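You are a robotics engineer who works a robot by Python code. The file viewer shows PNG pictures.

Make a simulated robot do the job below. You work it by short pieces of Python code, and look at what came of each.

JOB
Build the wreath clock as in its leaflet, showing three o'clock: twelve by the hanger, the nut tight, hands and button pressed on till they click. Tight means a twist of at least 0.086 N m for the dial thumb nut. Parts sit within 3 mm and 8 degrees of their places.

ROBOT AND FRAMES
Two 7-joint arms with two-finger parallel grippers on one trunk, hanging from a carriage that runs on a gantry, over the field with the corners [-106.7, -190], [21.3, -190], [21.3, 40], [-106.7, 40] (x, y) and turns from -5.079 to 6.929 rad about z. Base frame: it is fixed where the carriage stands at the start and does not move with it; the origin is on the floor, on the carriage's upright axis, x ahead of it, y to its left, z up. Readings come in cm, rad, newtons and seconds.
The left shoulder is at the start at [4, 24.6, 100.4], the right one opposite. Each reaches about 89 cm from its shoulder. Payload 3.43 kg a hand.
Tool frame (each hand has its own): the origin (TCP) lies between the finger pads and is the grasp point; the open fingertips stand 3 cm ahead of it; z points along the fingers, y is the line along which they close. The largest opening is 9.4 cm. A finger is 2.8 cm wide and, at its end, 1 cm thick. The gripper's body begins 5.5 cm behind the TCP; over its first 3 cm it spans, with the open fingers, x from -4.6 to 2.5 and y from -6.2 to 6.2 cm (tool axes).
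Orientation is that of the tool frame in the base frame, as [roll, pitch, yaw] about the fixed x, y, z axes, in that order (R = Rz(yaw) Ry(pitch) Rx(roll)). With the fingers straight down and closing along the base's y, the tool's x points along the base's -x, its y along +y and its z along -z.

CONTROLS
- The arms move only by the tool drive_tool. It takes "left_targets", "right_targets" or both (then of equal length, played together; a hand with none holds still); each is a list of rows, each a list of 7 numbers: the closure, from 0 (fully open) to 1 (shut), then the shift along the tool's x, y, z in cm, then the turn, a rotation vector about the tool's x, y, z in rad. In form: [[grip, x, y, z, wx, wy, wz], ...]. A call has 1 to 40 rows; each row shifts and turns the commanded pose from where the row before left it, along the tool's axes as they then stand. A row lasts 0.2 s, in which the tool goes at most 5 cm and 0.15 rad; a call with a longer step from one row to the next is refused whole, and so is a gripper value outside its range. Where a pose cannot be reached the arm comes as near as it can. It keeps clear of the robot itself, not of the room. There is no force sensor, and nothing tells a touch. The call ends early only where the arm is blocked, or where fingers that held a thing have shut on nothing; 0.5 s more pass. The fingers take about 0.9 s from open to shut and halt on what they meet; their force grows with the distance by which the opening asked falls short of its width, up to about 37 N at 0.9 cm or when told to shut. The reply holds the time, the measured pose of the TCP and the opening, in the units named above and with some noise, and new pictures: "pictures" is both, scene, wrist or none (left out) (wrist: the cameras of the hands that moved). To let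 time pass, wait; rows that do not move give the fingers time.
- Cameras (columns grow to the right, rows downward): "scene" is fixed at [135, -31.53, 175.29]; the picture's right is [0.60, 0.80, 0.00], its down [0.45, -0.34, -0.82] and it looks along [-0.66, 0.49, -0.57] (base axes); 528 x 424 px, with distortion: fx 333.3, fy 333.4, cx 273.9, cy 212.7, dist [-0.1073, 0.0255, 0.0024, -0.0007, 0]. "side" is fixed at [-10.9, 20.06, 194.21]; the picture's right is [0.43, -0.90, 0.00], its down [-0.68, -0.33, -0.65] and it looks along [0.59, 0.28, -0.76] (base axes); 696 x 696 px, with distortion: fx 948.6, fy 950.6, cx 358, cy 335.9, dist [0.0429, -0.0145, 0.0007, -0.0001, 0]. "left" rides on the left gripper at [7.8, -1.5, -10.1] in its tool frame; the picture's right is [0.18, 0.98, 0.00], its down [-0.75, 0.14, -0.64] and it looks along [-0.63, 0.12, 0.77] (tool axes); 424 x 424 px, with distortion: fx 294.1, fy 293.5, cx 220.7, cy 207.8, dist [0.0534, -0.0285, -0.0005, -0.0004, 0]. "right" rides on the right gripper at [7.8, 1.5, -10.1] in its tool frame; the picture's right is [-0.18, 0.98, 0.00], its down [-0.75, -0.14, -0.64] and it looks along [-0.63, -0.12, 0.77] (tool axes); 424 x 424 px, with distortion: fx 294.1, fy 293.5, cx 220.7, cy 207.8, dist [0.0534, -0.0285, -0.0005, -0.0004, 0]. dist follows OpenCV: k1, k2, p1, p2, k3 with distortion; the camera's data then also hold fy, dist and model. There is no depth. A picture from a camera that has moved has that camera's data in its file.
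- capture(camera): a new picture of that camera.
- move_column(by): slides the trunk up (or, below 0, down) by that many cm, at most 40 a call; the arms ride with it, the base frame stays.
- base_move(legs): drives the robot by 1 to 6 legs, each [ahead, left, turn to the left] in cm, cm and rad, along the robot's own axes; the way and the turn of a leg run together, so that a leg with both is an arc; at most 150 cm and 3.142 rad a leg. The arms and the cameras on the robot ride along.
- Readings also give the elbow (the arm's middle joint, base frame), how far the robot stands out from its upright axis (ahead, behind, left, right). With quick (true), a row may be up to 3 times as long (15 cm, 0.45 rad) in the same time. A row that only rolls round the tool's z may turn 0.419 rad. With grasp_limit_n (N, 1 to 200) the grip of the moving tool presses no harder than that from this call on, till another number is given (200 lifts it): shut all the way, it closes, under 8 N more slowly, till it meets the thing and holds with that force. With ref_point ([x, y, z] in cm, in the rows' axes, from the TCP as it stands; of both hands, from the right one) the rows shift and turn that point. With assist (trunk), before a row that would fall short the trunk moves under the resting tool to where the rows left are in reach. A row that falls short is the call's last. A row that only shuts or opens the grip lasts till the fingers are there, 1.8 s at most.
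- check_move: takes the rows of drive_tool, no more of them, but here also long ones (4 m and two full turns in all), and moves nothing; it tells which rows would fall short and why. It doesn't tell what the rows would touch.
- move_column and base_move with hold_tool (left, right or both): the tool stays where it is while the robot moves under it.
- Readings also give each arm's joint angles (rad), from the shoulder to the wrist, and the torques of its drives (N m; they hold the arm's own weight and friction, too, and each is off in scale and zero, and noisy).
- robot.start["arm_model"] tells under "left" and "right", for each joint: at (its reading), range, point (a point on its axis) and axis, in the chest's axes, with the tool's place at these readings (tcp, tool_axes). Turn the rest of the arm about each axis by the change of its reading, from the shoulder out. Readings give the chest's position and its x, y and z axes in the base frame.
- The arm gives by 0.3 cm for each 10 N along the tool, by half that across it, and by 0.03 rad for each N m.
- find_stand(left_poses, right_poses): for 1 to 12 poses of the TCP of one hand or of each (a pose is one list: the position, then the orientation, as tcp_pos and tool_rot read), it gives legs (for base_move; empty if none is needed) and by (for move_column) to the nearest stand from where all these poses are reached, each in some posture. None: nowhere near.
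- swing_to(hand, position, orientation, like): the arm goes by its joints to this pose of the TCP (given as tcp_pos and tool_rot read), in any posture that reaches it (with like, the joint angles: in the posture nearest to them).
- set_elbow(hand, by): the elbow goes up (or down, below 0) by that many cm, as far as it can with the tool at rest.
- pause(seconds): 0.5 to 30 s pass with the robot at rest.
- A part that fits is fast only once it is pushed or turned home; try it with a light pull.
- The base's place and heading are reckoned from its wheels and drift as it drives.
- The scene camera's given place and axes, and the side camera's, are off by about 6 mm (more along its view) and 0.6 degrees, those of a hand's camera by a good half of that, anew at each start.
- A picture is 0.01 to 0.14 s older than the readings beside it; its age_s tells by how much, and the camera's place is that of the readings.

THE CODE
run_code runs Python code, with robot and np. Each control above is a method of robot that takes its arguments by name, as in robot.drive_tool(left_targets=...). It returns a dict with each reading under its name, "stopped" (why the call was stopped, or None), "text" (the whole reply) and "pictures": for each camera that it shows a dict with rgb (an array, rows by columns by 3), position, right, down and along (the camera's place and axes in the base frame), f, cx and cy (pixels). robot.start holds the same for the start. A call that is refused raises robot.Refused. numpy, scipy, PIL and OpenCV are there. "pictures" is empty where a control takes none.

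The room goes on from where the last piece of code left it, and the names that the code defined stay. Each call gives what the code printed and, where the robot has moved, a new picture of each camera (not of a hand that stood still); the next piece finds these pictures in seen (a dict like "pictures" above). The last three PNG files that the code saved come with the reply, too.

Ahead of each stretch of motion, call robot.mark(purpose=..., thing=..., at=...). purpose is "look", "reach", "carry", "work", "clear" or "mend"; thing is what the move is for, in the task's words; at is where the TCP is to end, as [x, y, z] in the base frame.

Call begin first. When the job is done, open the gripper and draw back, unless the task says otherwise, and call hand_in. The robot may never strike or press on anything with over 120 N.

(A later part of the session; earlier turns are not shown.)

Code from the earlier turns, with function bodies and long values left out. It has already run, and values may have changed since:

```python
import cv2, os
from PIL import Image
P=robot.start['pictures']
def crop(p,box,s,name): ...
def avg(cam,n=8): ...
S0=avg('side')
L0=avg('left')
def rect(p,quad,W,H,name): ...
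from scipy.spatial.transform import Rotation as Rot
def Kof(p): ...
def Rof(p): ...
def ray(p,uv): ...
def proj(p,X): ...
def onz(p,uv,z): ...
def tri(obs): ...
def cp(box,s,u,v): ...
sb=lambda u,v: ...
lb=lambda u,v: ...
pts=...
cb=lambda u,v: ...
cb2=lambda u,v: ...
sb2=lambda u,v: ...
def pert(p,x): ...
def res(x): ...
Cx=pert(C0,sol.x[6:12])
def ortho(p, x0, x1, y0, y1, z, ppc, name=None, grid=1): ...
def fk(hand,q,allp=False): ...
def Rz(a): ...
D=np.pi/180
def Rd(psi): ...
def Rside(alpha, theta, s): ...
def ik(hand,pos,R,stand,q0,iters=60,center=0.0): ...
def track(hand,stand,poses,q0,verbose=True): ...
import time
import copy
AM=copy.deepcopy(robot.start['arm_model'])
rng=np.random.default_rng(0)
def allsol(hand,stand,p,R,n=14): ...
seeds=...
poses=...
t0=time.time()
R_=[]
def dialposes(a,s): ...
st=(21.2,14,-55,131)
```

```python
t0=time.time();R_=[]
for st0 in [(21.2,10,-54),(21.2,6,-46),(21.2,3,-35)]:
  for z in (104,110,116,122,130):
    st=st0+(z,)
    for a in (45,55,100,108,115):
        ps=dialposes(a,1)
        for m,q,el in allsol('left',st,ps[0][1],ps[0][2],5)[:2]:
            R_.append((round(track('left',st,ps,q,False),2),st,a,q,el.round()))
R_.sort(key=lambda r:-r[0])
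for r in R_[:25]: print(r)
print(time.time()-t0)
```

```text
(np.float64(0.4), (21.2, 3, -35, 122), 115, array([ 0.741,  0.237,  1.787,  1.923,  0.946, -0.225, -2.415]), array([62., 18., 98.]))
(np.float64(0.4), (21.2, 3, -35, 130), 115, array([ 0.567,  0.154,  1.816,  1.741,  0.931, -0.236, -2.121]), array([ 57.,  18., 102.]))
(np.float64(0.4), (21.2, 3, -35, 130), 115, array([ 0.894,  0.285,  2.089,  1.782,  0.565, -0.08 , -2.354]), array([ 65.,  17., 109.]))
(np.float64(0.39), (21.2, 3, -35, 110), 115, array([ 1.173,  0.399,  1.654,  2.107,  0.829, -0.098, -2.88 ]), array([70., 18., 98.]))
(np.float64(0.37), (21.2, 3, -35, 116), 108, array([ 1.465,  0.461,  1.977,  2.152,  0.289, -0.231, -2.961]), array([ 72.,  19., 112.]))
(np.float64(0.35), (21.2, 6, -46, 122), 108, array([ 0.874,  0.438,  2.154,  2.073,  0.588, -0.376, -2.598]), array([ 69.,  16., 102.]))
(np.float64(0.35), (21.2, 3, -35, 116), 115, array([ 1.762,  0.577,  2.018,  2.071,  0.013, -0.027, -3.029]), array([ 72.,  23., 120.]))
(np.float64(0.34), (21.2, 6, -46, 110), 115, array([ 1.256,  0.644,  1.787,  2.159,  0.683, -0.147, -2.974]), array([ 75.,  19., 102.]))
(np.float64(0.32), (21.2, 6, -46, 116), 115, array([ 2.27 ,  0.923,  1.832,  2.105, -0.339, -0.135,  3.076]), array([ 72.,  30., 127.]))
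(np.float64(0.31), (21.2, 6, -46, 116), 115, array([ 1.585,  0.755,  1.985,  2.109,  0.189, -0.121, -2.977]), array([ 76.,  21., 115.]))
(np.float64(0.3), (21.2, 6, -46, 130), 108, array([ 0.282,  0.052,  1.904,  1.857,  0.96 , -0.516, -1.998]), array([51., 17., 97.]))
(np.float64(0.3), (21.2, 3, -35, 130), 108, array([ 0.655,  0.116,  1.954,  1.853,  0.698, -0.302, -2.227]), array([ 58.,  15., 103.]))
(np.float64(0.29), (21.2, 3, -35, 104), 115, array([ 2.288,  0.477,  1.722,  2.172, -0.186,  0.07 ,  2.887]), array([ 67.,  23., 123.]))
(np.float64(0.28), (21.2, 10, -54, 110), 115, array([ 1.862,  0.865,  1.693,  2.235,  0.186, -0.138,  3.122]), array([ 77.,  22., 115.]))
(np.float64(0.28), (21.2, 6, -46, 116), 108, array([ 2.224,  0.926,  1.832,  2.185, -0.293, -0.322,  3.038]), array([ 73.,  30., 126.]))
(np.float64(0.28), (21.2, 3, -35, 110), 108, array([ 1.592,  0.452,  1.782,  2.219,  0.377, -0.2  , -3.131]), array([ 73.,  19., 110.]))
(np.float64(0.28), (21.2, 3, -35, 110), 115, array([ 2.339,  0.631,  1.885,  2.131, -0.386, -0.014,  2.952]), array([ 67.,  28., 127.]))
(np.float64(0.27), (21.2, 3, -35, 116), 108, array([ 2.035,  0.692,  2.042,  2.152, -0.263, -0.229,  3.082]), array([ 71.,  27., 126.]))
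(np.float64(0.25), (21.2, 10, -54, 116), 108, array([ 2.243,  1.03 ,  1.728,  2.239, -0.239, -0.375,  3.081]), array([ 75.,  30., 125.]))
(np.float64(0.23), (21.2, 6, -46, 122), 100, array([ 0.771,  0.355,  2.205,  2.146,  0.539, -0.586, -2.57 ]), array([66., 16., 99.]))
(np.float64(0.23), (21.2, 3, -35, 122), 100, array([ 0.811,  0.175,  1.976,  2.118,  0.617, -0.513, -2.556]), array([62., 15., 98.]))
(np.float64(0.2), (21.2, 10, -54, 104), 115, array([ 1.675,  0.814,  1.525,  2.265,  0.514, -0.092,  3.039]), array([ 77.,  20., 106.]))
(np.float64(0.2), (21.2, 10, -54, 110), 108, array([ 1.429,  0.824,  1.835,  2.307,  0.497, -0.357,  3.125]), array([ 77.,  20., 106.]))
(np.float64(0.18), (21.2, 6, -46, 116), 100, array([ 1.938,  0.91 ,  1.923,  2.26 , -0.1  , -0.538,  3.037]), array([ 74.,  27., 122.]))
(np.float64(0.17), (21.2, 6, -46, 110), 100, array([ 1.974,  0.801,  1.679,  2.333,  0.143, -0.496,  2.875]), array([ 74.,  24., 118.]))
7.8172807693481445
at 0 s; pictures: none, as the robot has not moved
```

```python
def simhold(seq,p,R,q):
    for a,b in zip(seq[:-1],seq[1:]):
        for s in np.linspace(0,1,5)[1:]:
            st=np.array(a)+(np.array(b)-np.array(a))*s
            q,e,m,el=ik('left',p,R,st,q,30,0.3); print(st.round(0),q.round(2),round(e,3),round(m,2),el.round())
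hp=(33,53.2,100)
q1=ik('left',hp,Rd(-13.5),(0,0,0,100.4),AM['left']['at'],60,0.3);print(q1)
simhold([(0,0,0,100.4),(0,0,0,135),(21,8,-51,135)],hp,Rd(-13.5),q1[0]);print()
simhold([(0,0,0,100.4),(21,8,-51,100.4),(21,8,-51,135)],hp,Rd(-13.5),q1[0])
def rpy(R): return [float(v) for v in Rot.from_matrix(R).as_euler('xyz')]
print(robot.find_stand(left_poses=[list(map(float,p))+rpy(R) for p,R in [((33,53,89),Rd(-13)),((90,62,90),Rd(-83)),((90,62,98),Rd(-83)),((42.7,50,89),Rd(-13)),((34.5,65.7,89),Rd(110))]])['text'])
```

```text
(array([ 2.567, -0.116,  1.786,  1.86 ,  1.134,  0.916,  2.631]), np.float64(8.204640795236539e-16), np.float64(0.2854118575520602), array([ 23.044,  23.727, 128.587]))
[  0.   0.   0. 109.] [ 2.4  -0.1   1.81  1.98  1.06  0.69  2.51] 0.0 0.3 [ 28.  24. 134.]
[  0.   0.   0. 118.] [ 2.23 -0.05  1.89  2.03  1.02  0.47  2.47] 0.0 0.35 [ 31.  26. 138.]
[  0.   0.   0. 126.] [2.03 0.   1.97 2.01 1.02 0.25 2.49] 0.0 0.41 [ 35.  28. 140.]
[  0.   0.   0. 135.] [1.78 0.03 2.04 1.91 1.06 0.04 2.57] 0.0 0.41 [ 37.  29. 140.]
[  5.   2. -13. 135.] [ 1.85  0.38  1.98  2.17  1.01 -0.06  2.22] 0.0 0.35 [ 47.  34. 142.]
[ 10.   4. -26. 135.] [ 2.05  0.85  1.76  2.29  0.94 -0.11  1.84] 0.0 0.22 [ 53.  42. 144.]
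[ 16.   6. -38. 135.] [ 2.19  1.32  1.38  2.26  1.15 -0.15  1.58] 0.0 0.25 [ 58.  47. 139.]
[ 21.   8. -51. 135.] [ 1.67  1.82  1.74  2.11  1.35 -0.16  1.44] 0.0 0.12 [ 60.  49. 133.]

[  5.   2. -13. 100.] [ 2.53 -0.05  1.32  2.11  1.13  0.92  2.29] 0.0 0.34 [ 33.  22. 129.]
[ 10.   4. -26. 100.] [2.53 0.15 0.85 2.23 1.09 0.95 1.91] 0.0 0.28 [ 44.  24. 129.]
[ 16.   6. -38. 100.] [2.69 0.41 0.39 2.22 1.05 0.95 1.59] 0.0 0.27 [ 52.  28. 129.]
[ 21.   8. -51. 100.] [2.97 0.36 0.06 2.13 0.71 1.   1.3 ] 0.084 0.0 [ 54.  26. 132.]
[ 21.   8. -51. 109.] [2.97 0.52 0.05 2.25 0.73 0.73 1.24] 0.234 0.0 [ 57.  29. 138.]
[ 21.   8. -51. 118.] [2.97 0.71 0.03 2.33 0.8  0.46 1.22] 0.464 0.0 [ 61.  33. 144.]
[ 21.   8. -51. 126.] [2.97 0.89 0.01 2.38 0.86 0.2  1.24] 0.743 0.0 [ 64.  37. 148.]
[ 21.   8. -51. 135.] [ 2.97  1.1   0.    2.4   0.93 -0.05  1.3 ] 1.042 0.0 [ 66.  40. 151.]
legs: [[21.01, 37.5, 0.0], [0.0, 0.0, -1.571]]
by: 30.0
at 0 s; pictures: scene, side
```

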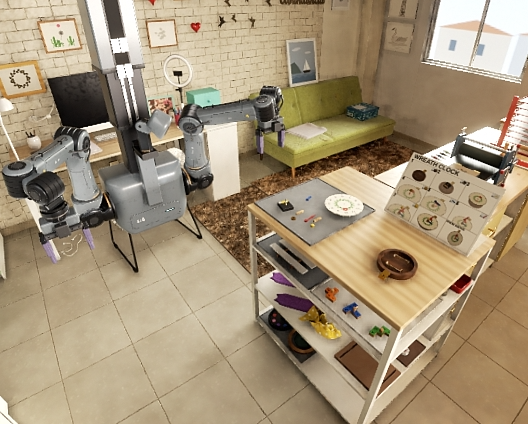

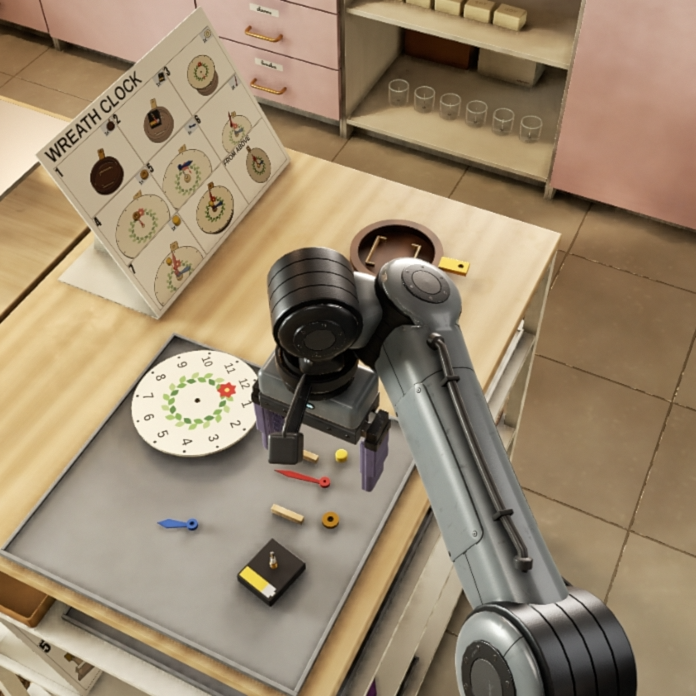

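```python
LOG=[];ST={}
def rd(r,show=True):
    ST['r']=r
    p=np.array(r['left_tcp_pos']);R=Rot.from_euler('xyz',r['left_tool_rot']).as_matrix()
    ST['p'],ST['R']=p,R
    if show:
        s=''
        if 'cp' in ST: s='dcmd %s %s'%((p-ST['cp']).round(2),Rot.from_matrix(R@ST['cR'].T).as_rotvec().round(3))
        print('t',r['t'],'stopped',r['stopped'],'tcp',p,'rot',r['left_tool_rot'],'w',r['left_width'],s)
        print('   q',r['left_joint angles'],'tau',r['left_joint torques'],'chest',r['chest position'],'base',r['robot x, y, heading'])
    LOG.append({k:v for k,v in r.items() if k!='pictures'})
    return r
V={}
def snap(name,cams=('left',),n=6):
    for c in cams:
        q=avg(c,n);q['tp']=ST['p'].copy();q['tR']=ST['R'].copy();q['cp']=ST['cp'].copy();q['cR']=ST['cR'].copy();q['rd']=LOG[-1];del q['reply']
        V[name+'_'+c]=q
    return V[name+'_'+cams[0]]
hp=[33.0,53.2,99.0]
robot.mark(purpose='reach',thing='clock movement',at=hp)
ST['cp'],ST['cR'],ST['g']=np.array(hp),Rd(-13.5),0.0
r=rd(robot.swing_to(hand='left',position=hp,orientation=rpy(Rd(-13.5)),like=[2.6,-0.05,1.85,1.86,1.0,0.92,2.55]))
print(r['text'])
snap('h0',('left','side','scene'))
```

```text
t 3.5 stopped None tcp [33.02 53.28 99.08] rot [-3.139, -0.001, 2.907] w 9.43 dcmd [0.02 0.08 0.08] [-0.002  0.002  0.001]
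   q [2.62, -0.105, 1.866, 1.894, 0.995, 0.929, 2.566] tau [14.14, -4.2, -2.69, -6.99, -0.08, 0.29, -0.01] chest [-0.01, 0.01, 100.49] base [0.19, 0.17, 0.005]
t: 3.5
left_tcp_pos: [33.02, 53.28, 99.08]
left_tool_rot: [-3.139, -0.001, 2.907]
left_width: 9.43
left_joint angles: [2.62, -0.105, 1.866, 1.894, 0.995, 0.929, 2.566]
left_joint torques: [14.14, -4.2, -2.69, -6.99, -0.08, 0.29, -0.01]
left_elbow: [21.6, 23.96, 129.44]
right_tcp_pos: [42.77, -34.55, 114.1]
right_tool_rot: [-3.141, 0.0, 3.14]
right_width: 9.37
right_joint angles: [2.929, -0.096, 2.503, 1.508, 1.318, 1.363, -2.447]
right_joint torques: [12.87, -1.01, -0.74, -8.99, -0.12, 0.21, 0.01]
right_elbow: [13.62, -23.22, 133.14]
trunk travel left (down, up): [-39.7, 38.4]
robot x, y, heading: [0.19, 0.17, 0.005]
stands out: [48.3, 9.4, 59.6, 45.2]
chest position: [-0.01, 0.01, 100.49]
chest axes: [[1.0, 0.0, 0.0], [0.0, 1.0, -0.0001], [0.0, 0.0001, 1.0]]
at 4 s; pictures: scene, left, side
```

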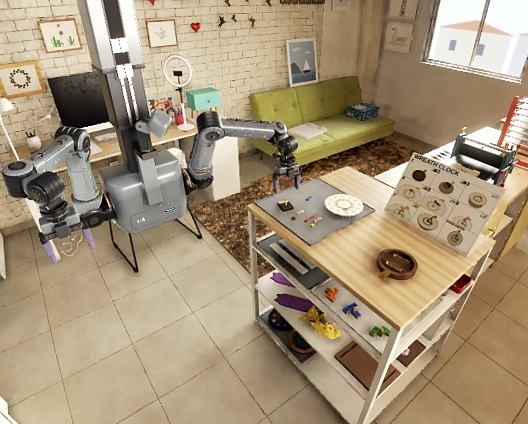

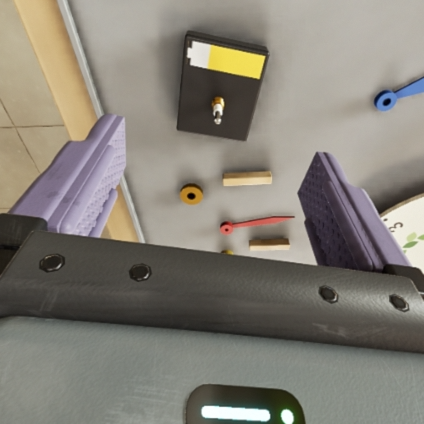

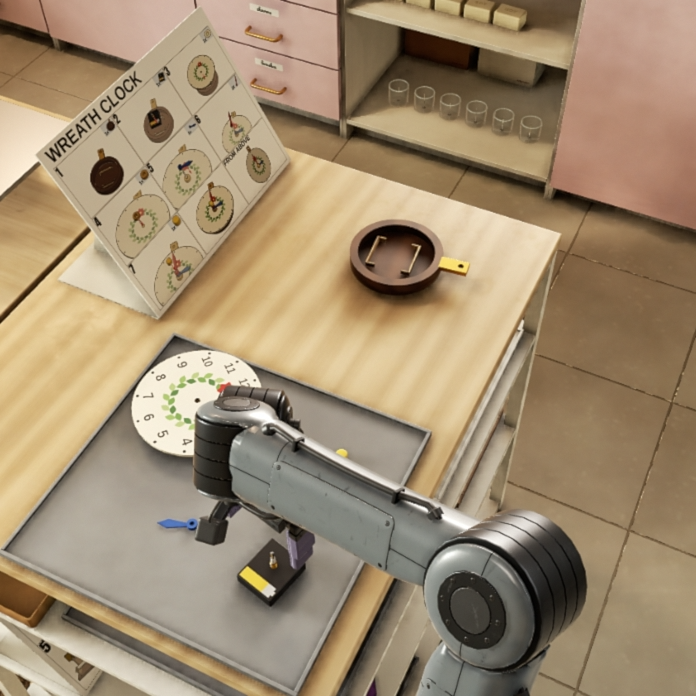

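```python
crop(V['h0_side'],(335,205,485,305),8,'a.png')
crop(V['h0_left'],(90,0,424,270),4,'b.png')
robot.mark(purpose='reach',thing='clock movement (stand that also reaches the case)',at=hp)
r=rd(robot.move_column(by=34.5,hold_tool='left'))
print(r['left_elbow'],r['trunk travel left (down, up)'])
snap('h1',('left',))
```

```text
t 9.2 stopped None tcp [33.   53.22 98.99] rot [-3.138, -0.001, 2.909] w 9.43 dcmd [ 0.    0.02 -0.01] [-0.003  0.002  0.003]
   q [1.97, 0.18, 2.257, 1.927, 0.744, 0.141, 2.456] tau [18.99, -1.44, -3.55, -1.76, -0.12, 0.16, -0.01] chest [0.02, -0.01, 134.94] base [0.19, 0.17, 0.005]
[35.19, 33.31, 145.68] [-74.2, 3.9]
at 9 s; pictures: scene, right, side, a.png, b.png
```

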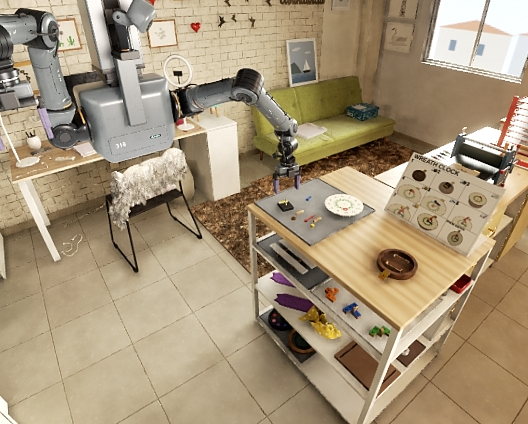

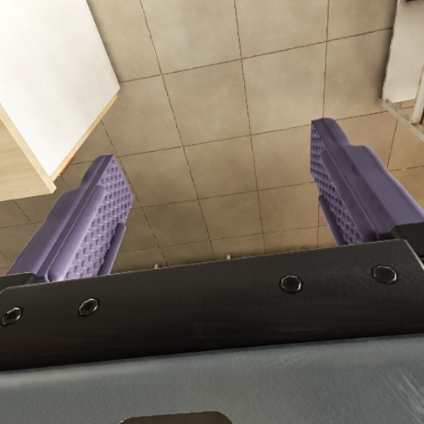

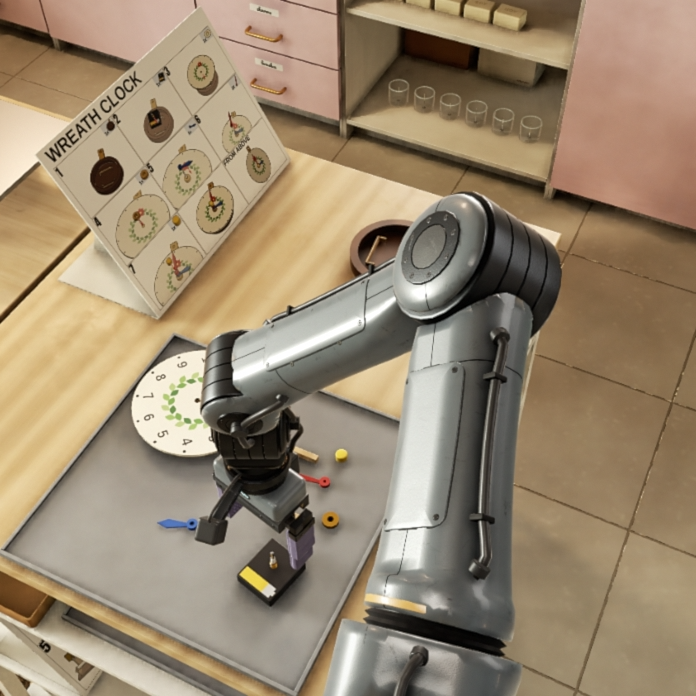

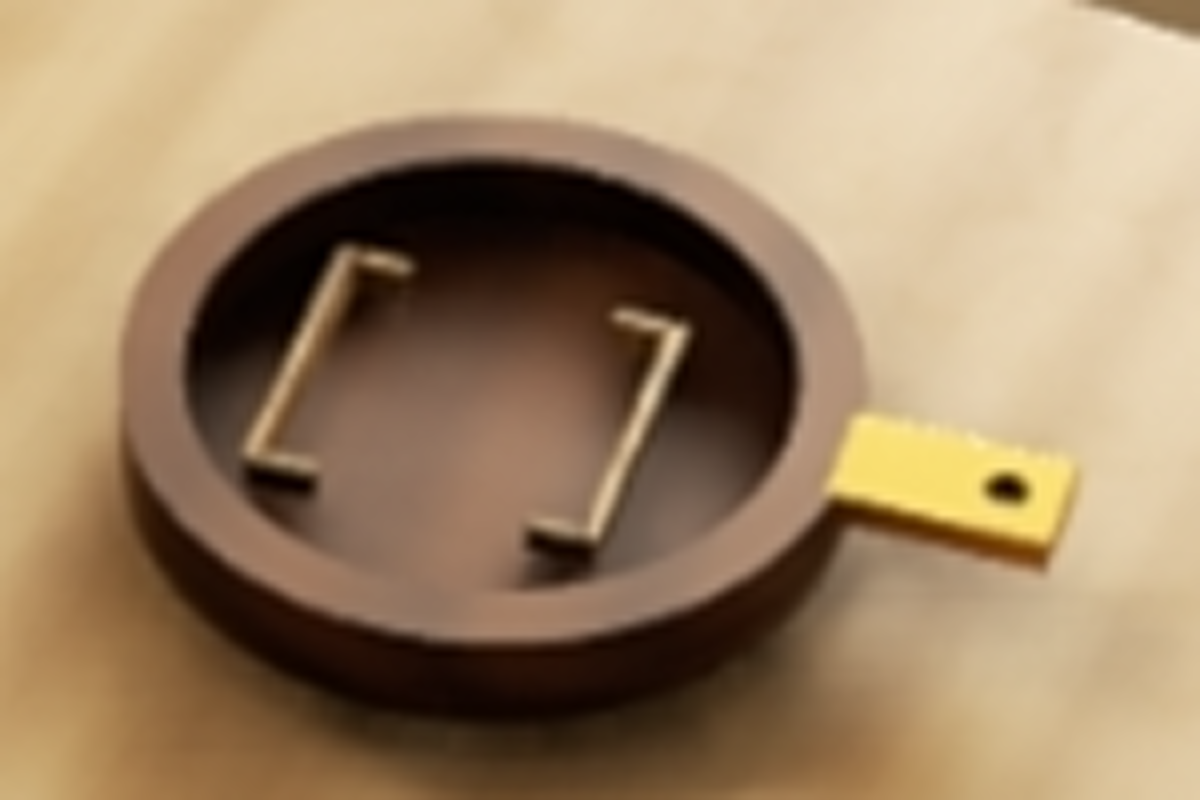

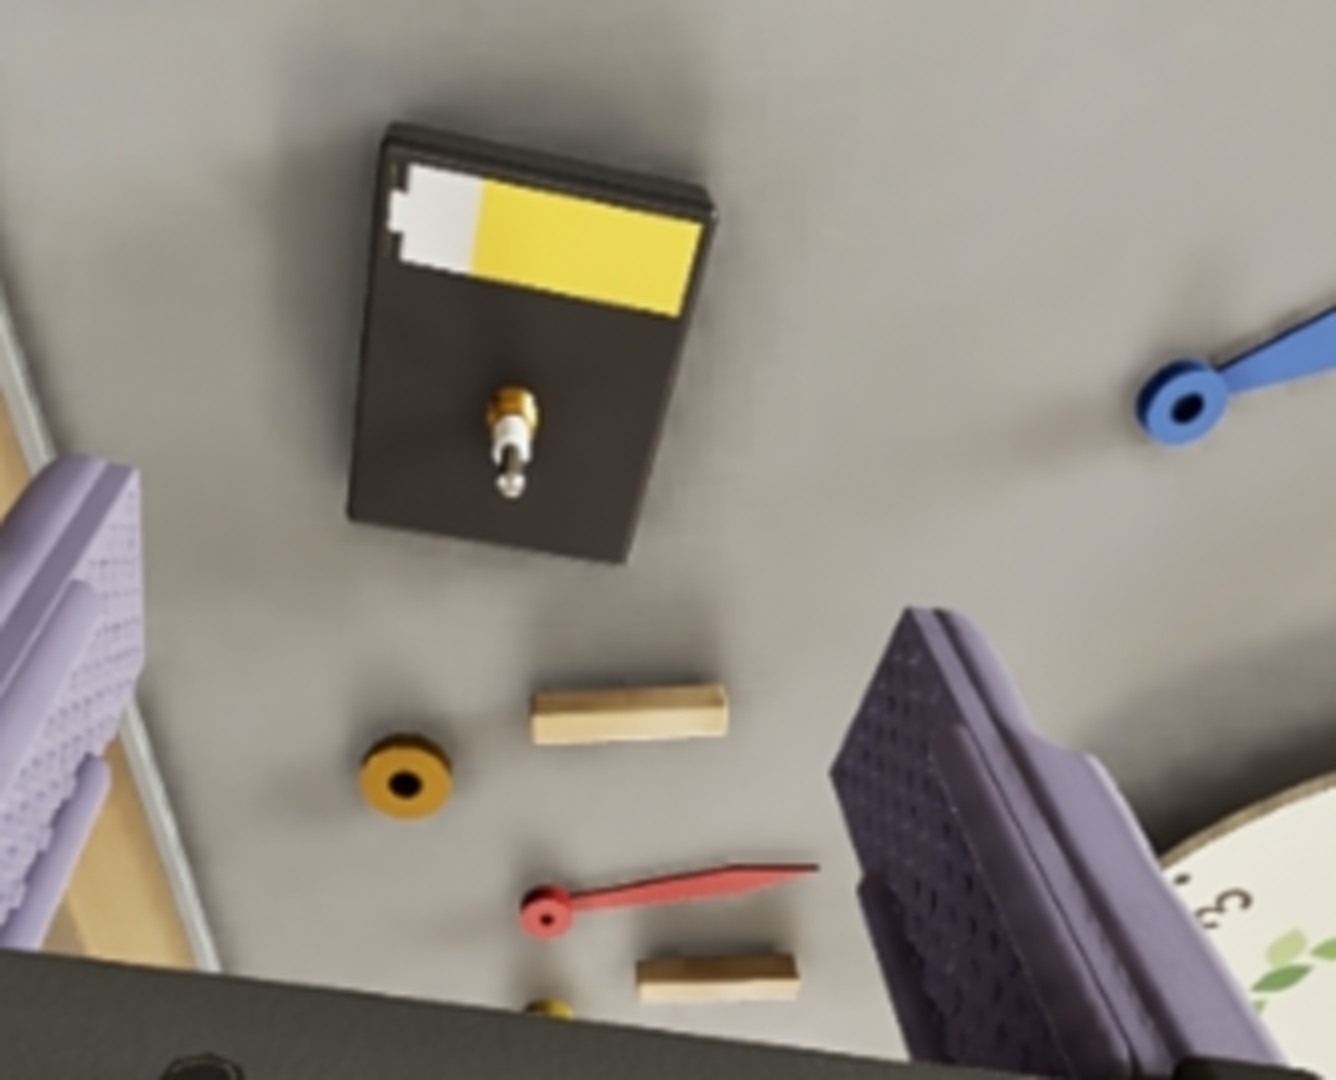

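```python
th=-54*D
A=np.array([[np.sin(th)/th,-(1-np.cos(th))/th],[(1-np.cos(th))/th,np.sin(th)/th]])
al=np.linalg.solve(A,[20.7,11.5]);print(al)
r=rd(robot.base_move(legs=[[float(al[0]),float(al[1]),float(th)]],hold_tool='left'))
print(r['text'])
snap('h2',('left','side','scene'))
```

```text
[13.725 20.391]
t 14.5 stopped stopped in leg 1: the robot was blocked (the scanner: something stands in the base's way); the commanded pose is now the measured one tcp [32.95 53.22 99.03] rot [3.138, 0.0, 2.904] w 9.43 dcmd [-0.05  0.02  0.03] [ 0.003 -0.001 -0.002]
   q [1.96, 0.482, 2.033, 2.271, 0.852, -0.113, 2.145] tau [12.14, -2.81, -3.63, 0.59, -0.06, 0.22, -0.03] chest [5.17, 5.77, 135.01] base [5.66, 5.76, -0.294]
t: 14.5
left_tcp_pos: [32.95, 53.22, 99.03]
left_tool_rot: [3.138, 0.0, 2.904]
left_width: 9.43
left_joint angles: [1.96, 0.482, 2.033, 2.271, 0.852, -0.113, 2.145]
left_joint torques: [12.14, -2.81, -3.63, 0.59, -0.06, 0.22, -0.03]
left_elbow: [47.59, 37.46, 144.39]
right_tcp_pos: [36.05, -39.92, 148.53]
right_tool_rot: [-3.141, 0.001, 2.843]
right_width: 9.37
right_joint angles: [2.93, -0.096, 2.505, 1.51, 1.312, 1.363, -2.45]
right_joint torques: [12.38, -2.07, -1.32, -8.4, -0.05, 0.11, 0.0]
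right_elbow: [11.11, -20.74, 167.69]
trunk travel left (down, up): [-74.3, 3.8]
robot x, y, heading: [5.66, 5.76, -0.294]
stands out: [48.3, 9.4, 60.0, 45.2]
chest position: [5.17, 5.77, 135.01]
chest axes: [[0.956, -0.2934, 0.0], [0.2934, 0.956, 0.0], [0.0, 0.0, 1.0]]
stopped in leg 1: the robot was blocked (the scanner: something stands in the base's way); the commanded pose is now the measured one
at 15 s; pictures: scene, right, side
```

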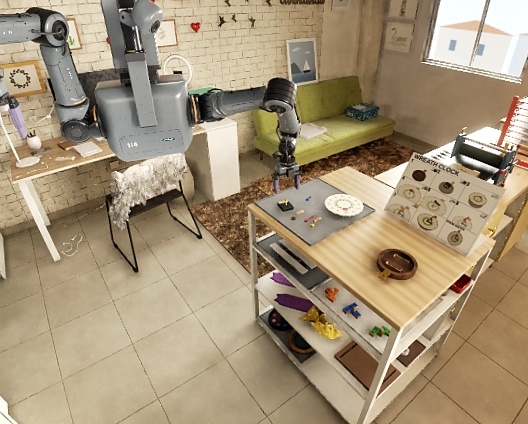

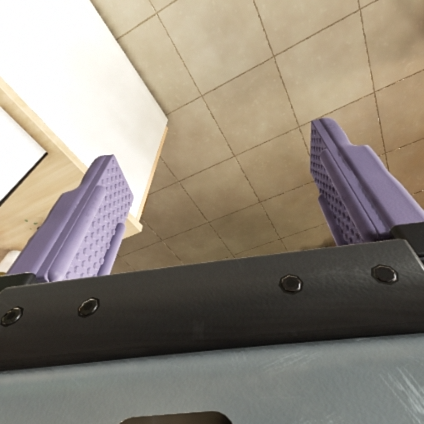

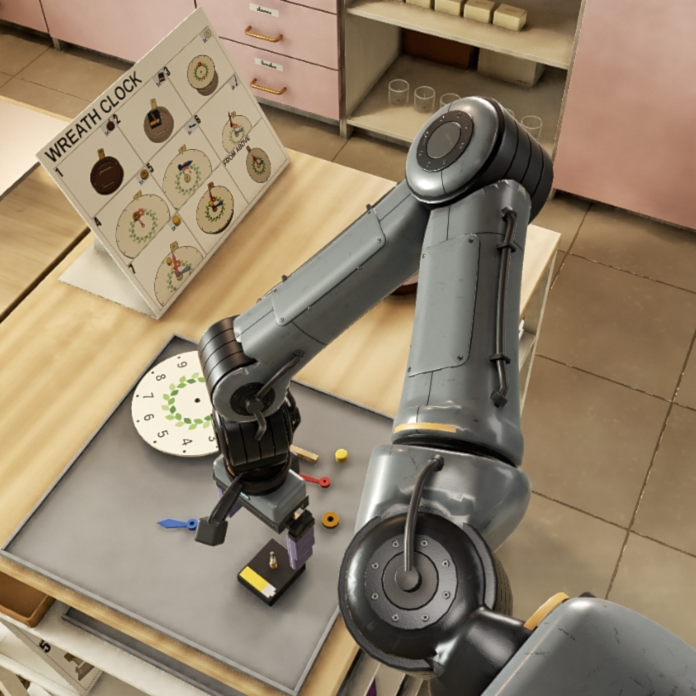

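```python
print(proj(Cx,[[-10.9,20.06,194.2],[-10.9,20.06,150],[-10.9,20.06,0]]))
Rr=avg('right')
print(tri([(P['right'],(99,113)),(Rr,(169,117))]))
crop(V['h2_scene'],(0,0,330,240),4,'a.png')
a=V['h1_left']['rgb'];b=V['h2_left']['rgb']
Image.fromarray(cv2.resize(np.hstack([a,b]),None,fx=1.7,fy=1.7)).save('b.png')
crop(Rr,(0,0,424,300),3,'c.png')
```

```text
[[141.108 -64.516]
 [160.168  61.004]
 [202.667 301.496]]
(array([ 72.162, -89.047,  10.085]), [0.1, 0.1])
at 15 s; pictures: a.png, b.png, c.png
```

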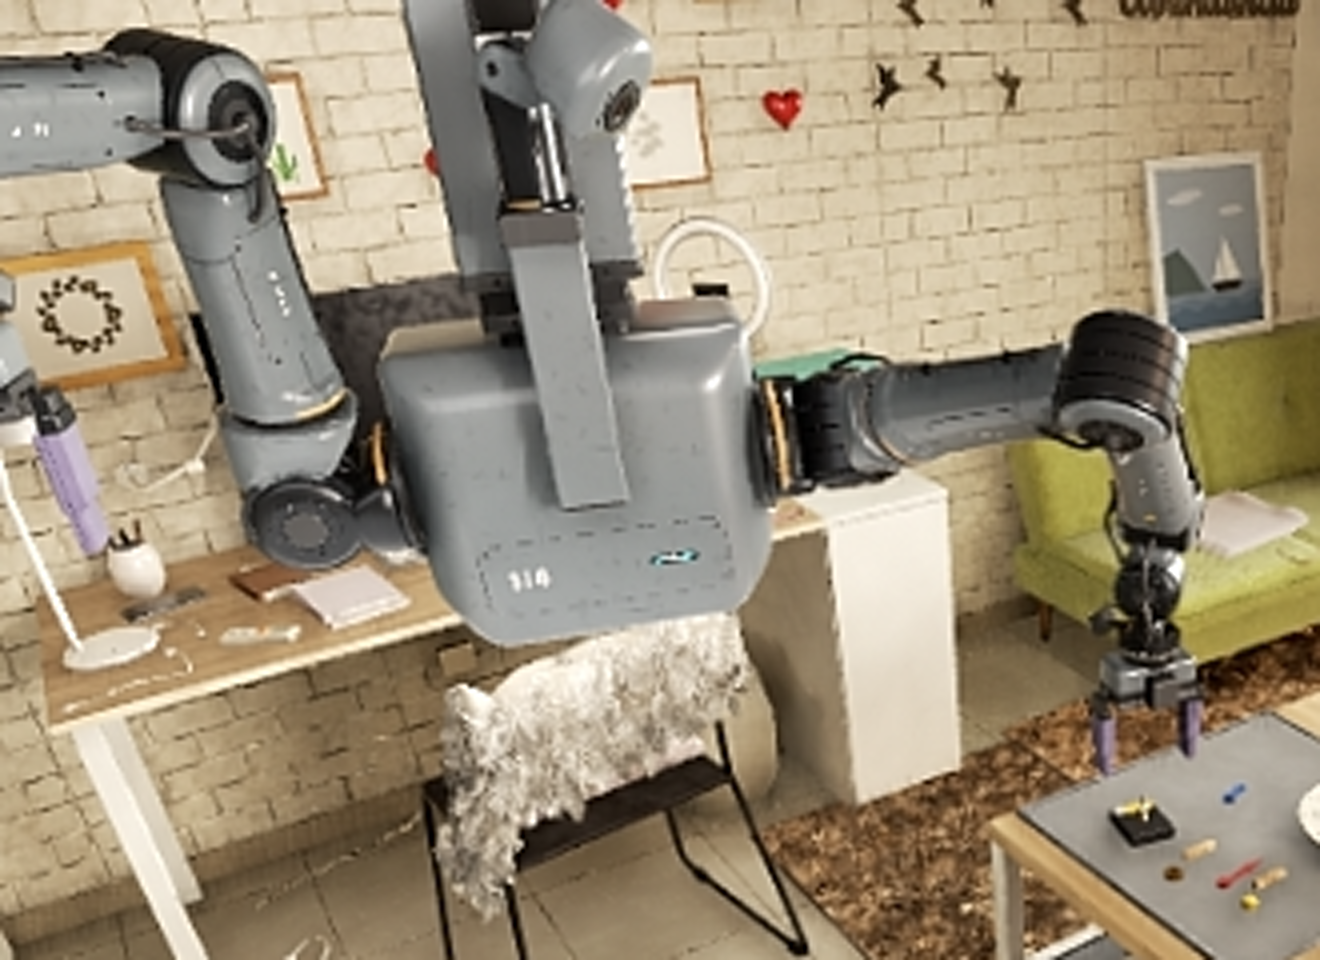

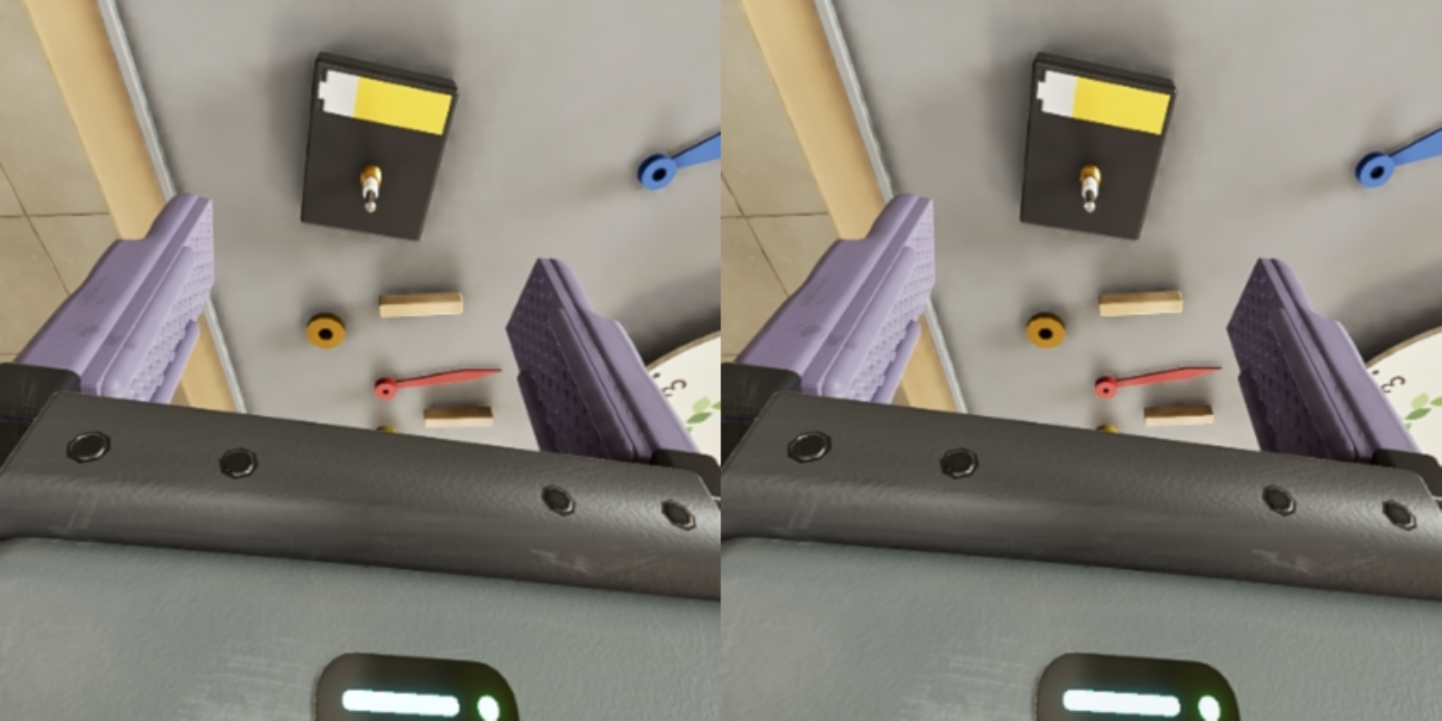

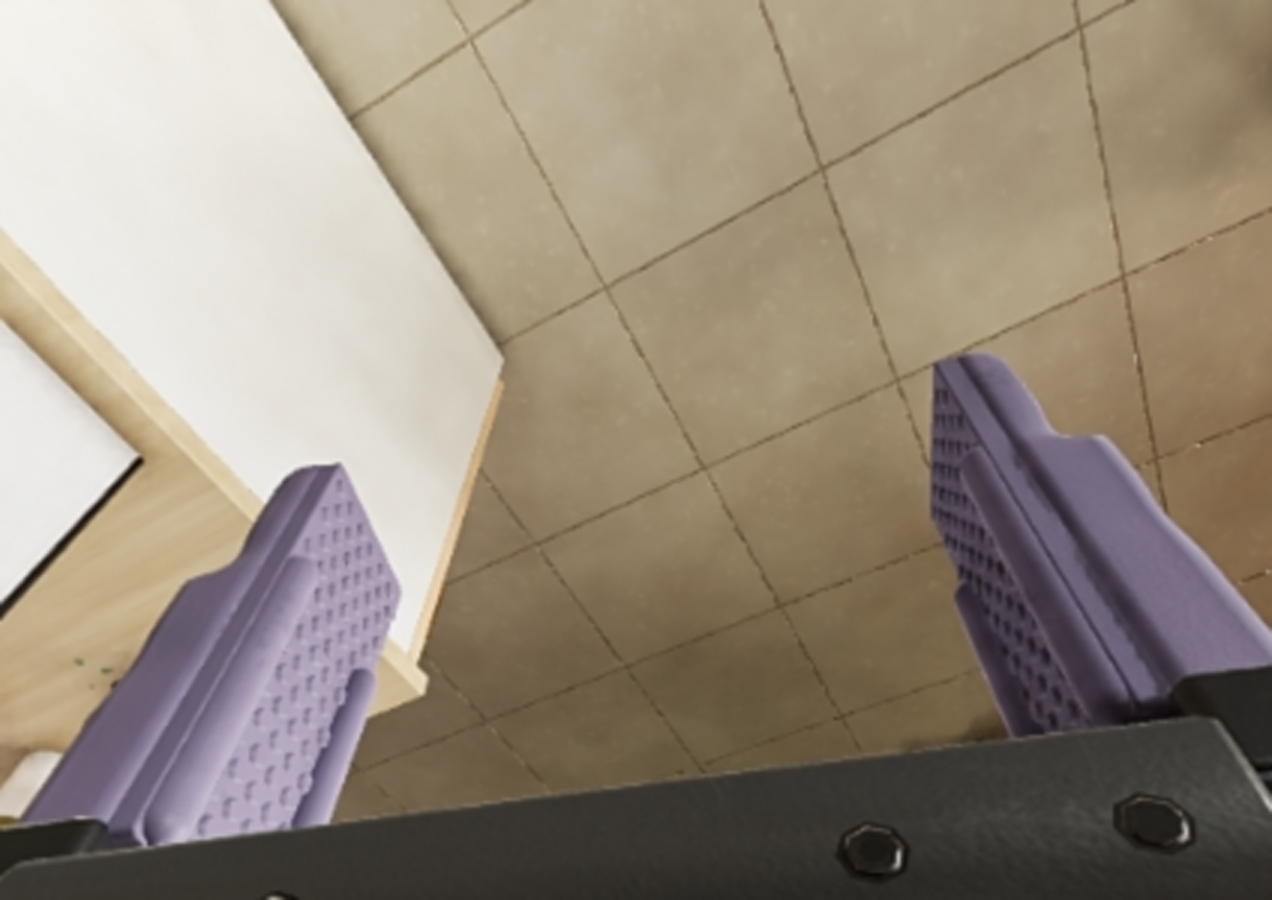

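```python
def leg_to(x,y,h):
    r=ST['r'];c=np.array(r['chest position'][:2]);ax=np.array(r['chest axes'][0]);h0=np.arctan2(ax[1],ax[0]);th=h*D-h0
    d=Rz(-h0)[:2,:2]@(np.array([x,y])-c)
    A=np.eye(2) if abs(th)<1e-4 else np.array([[np.sin(th)/th,-(1-np.cos(th))/th],[(1-np.cos(th))/th,np.sin(th)/th]])
    al=np.linalg.solve(A,d);return [float(al[0]),float(al[1]),float(th)]
lg=leg_to(20.7,11.0,-54);print(lg)
r=rd(robot.base_move(legs=[lg],hold_tool='left'))
print(r['left_elbow'])
snap('h3',('left','side','scene'))
```

```text
[9.76729259325432, 13.514117747374733, -0.6446993678362615]
t 16.2 stopped stopped in leg 1: the robot was blocked (the scanner: something stands in the base's way); the commanded pose is now the measured one tcp [32.95 53.22 99.03] rot [3.138, 0.0, 2.904] w 9.43 dcmd [-0.05  0.02  0.03] [ 0.003 -0.001 -0.002]
   q [1.96, 0.482, 2.033, 2.271, 0.852, -0.113, 2.145] tau [12.03, -2.79, -3.39, 0.23, -0.1, 0.2, -0.03] chest [5.17, 5.77, 135.01] base [5.66, 5.76, -0.294]
[47.59, 37.46, 144.39]
at 16 s; pictures: scene, side
```

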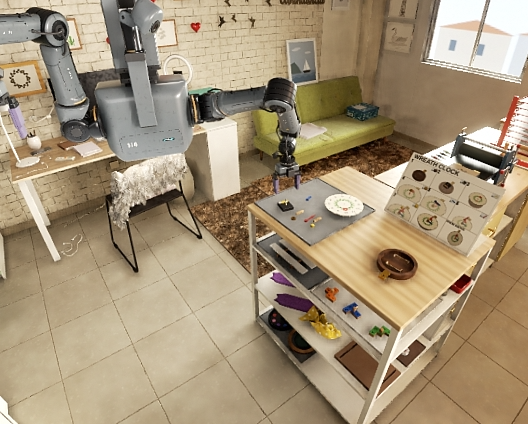

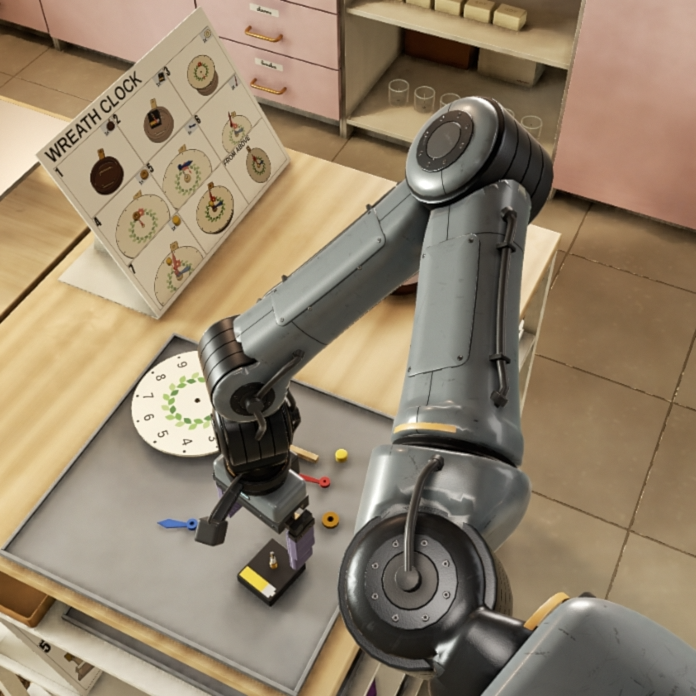

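```python
CAMP=np.array([7.8,-1.5,-10.1])
ws=[V[k] for k in V if k.endswith('_left')]
print(np.array([w['tR'].T@(w['position']-w['tp']) for w in ws]))
for w in ws: print((w['tR'].T@Rof(w)).T.ravel().round(4))
def tiles(p,uvs,name,half=12,s=12,cols=5,gamma=1.0):
    T=[]
    im=p['f32'] if 'f32' in p else p['rgb'].astype(np.float32)
    for k,(u,v) in uvs.items():
        n=2*half*s;g=(np.arange(n)-n/2)/s
        U,W=np.meshgrid(u+g,v+g);t=cv2.remap(im,U.astype(np.float32),W.astype(np.float32),cv2.INTER_CUBIC)
        t=(255*(np.clip(t,0,255)/255)**gamma).astype(np.uint8);c=n//2
        for a,b in [((c-14,c),(c-4,c)),((c+4,c),(c+14,c)),((c,c-14),(c,c-4)),((c,c+4),(c,c+14))]: cv2.line(t,a,b,(0,255,0),1)
        cv2.putText(t,k,(3,14),0,0.5,(255,0,255),1);T.append(t)
    while len(T)%cols: T.append(np.zeros_like(T[0]))
    Image.fromarray(np.vstack([np.hstack(T[i:i+cols]) for i in range(0,len(T),cols)])).save(name)
def dark(p,uv,r,ch=None):
    im=p['f32'].max(2) if ch is None else p['f32'][...,ch];u,v=uv
    for it in range(6):
        g=np.linspace(-r,r,41);U,W=np.meshgrid(g,g);t=cv2.remap(im,(U+u).astype(np.float32),(W+v).astype(np.float32),cv2.INTER_CUBIC);m=U*U+W*W<=r*r
        thr=(np.percentile(t[m],75)+t[m].min())/2;w=np.clip((thr-t)/10+0.5,0,1)*m
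        u+=(w*U).sum()/w.sum();v+=(w*W).sum()/w.sum()
    return (float(u),float(v))
hb=lambda u,v:cp((90,0),4,u,v)
H0=V['h0_left']
oh={'nut':dark(H0,hb(404,784),6),'red':dark(H0,hb(546,919),3.5),'blue':dark(H0,hb(1187,407),6),'redtip':hb(820,867),'shaft':hb(510,483),'m1':hb(626,562),'m2':hb(347,517),'m3':hb(380,143),'m4':hb(718,211),
'y1':hb(701,226),'y2':hb(678,317),'y3':hb(482,181),'y4':hb(470,275),'d3':dark(H0,hb(1183,880),3),
'fLn':hb(138,468),'fLf':hb(143,665),'fRn':hb(908,607),'fRf':hb(832,775)}
tiles(H0,oh,'a.png',10,12,6,0.7)
ol={'nut':dark(L0,lb(302,578),4),'red':dark(L0,lb(364,729),2.5),'blue':dark(L0,lb(902,400),3.3),'redtip':lb(576,727),'shaft':lb(517,318),'m1':lb(528,420),'m2':lb(363,337),'m3':lb(483,82),'m4':lb(661,183),
'y1':lb(653,188),'y2':lb(619,246),'y3':lb(535,122),'y4':lb(503,182),'bluetip':lb(1068,364),'btn':lb(327,848)}
for k in ['dialhole','d3','d4','d5','d6','d7','d8']: ol[k]=dark(L0,lb(*pts[k][1]),4 if k=='dialhole' else 2.5)
tiles(L0,ol,'b.png',8,12,7,0.7)
os_={k:sb(*pts[k][0]) for k in ['redtip','shaft','m1','m2','m3','m4','bluetip','btn']}
for k,r_ in [('nut',5),('red',3),('blue',3.6),('dialhole',5)]+[('d%d'%i,3) for i in range(3,9)]: os_[k]=dark(S0,sb(*pts[k][0]),r_)
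os_.update({'y1':sb(516,980),'y2':sb(551,944),'y3':sb(604,1048),'y4':sb(637,1012)})
for k,uv in {'d9':(277,110),'d10':(398,93),'d11':(508,127),'d2':(537,398)}.items(): os_[k]=dark(S0,sb(*uv),2.7)
tiles(S0,os_,'c.png',8,12,7,0.7)
```

```text
[[  7.805  -1.612 -10.098]
 [  7.715  -1.522 -10.107]
 [  7.744  -1.551 -10.046]
 [  7.744  -1.551 -10.046]]
[ 0.185  0.983 -0.001 -0.753  0.141 -0.642 -0.631  0.119  0.766]
[ 0.183  0.983  0.    -0.754  0.141 -0.642 -0.631  0.117  0.767]
[ 0.183  0.983 -0.    -0.754  0.14  -0.641 -0.631  0.117  0.767]
[ 0.183  0.983 -0.    -0.754  0.14  -0.641 -0.631  0.117  0.767]
at 16 s; pictures: a.png, b.png, c.png
```

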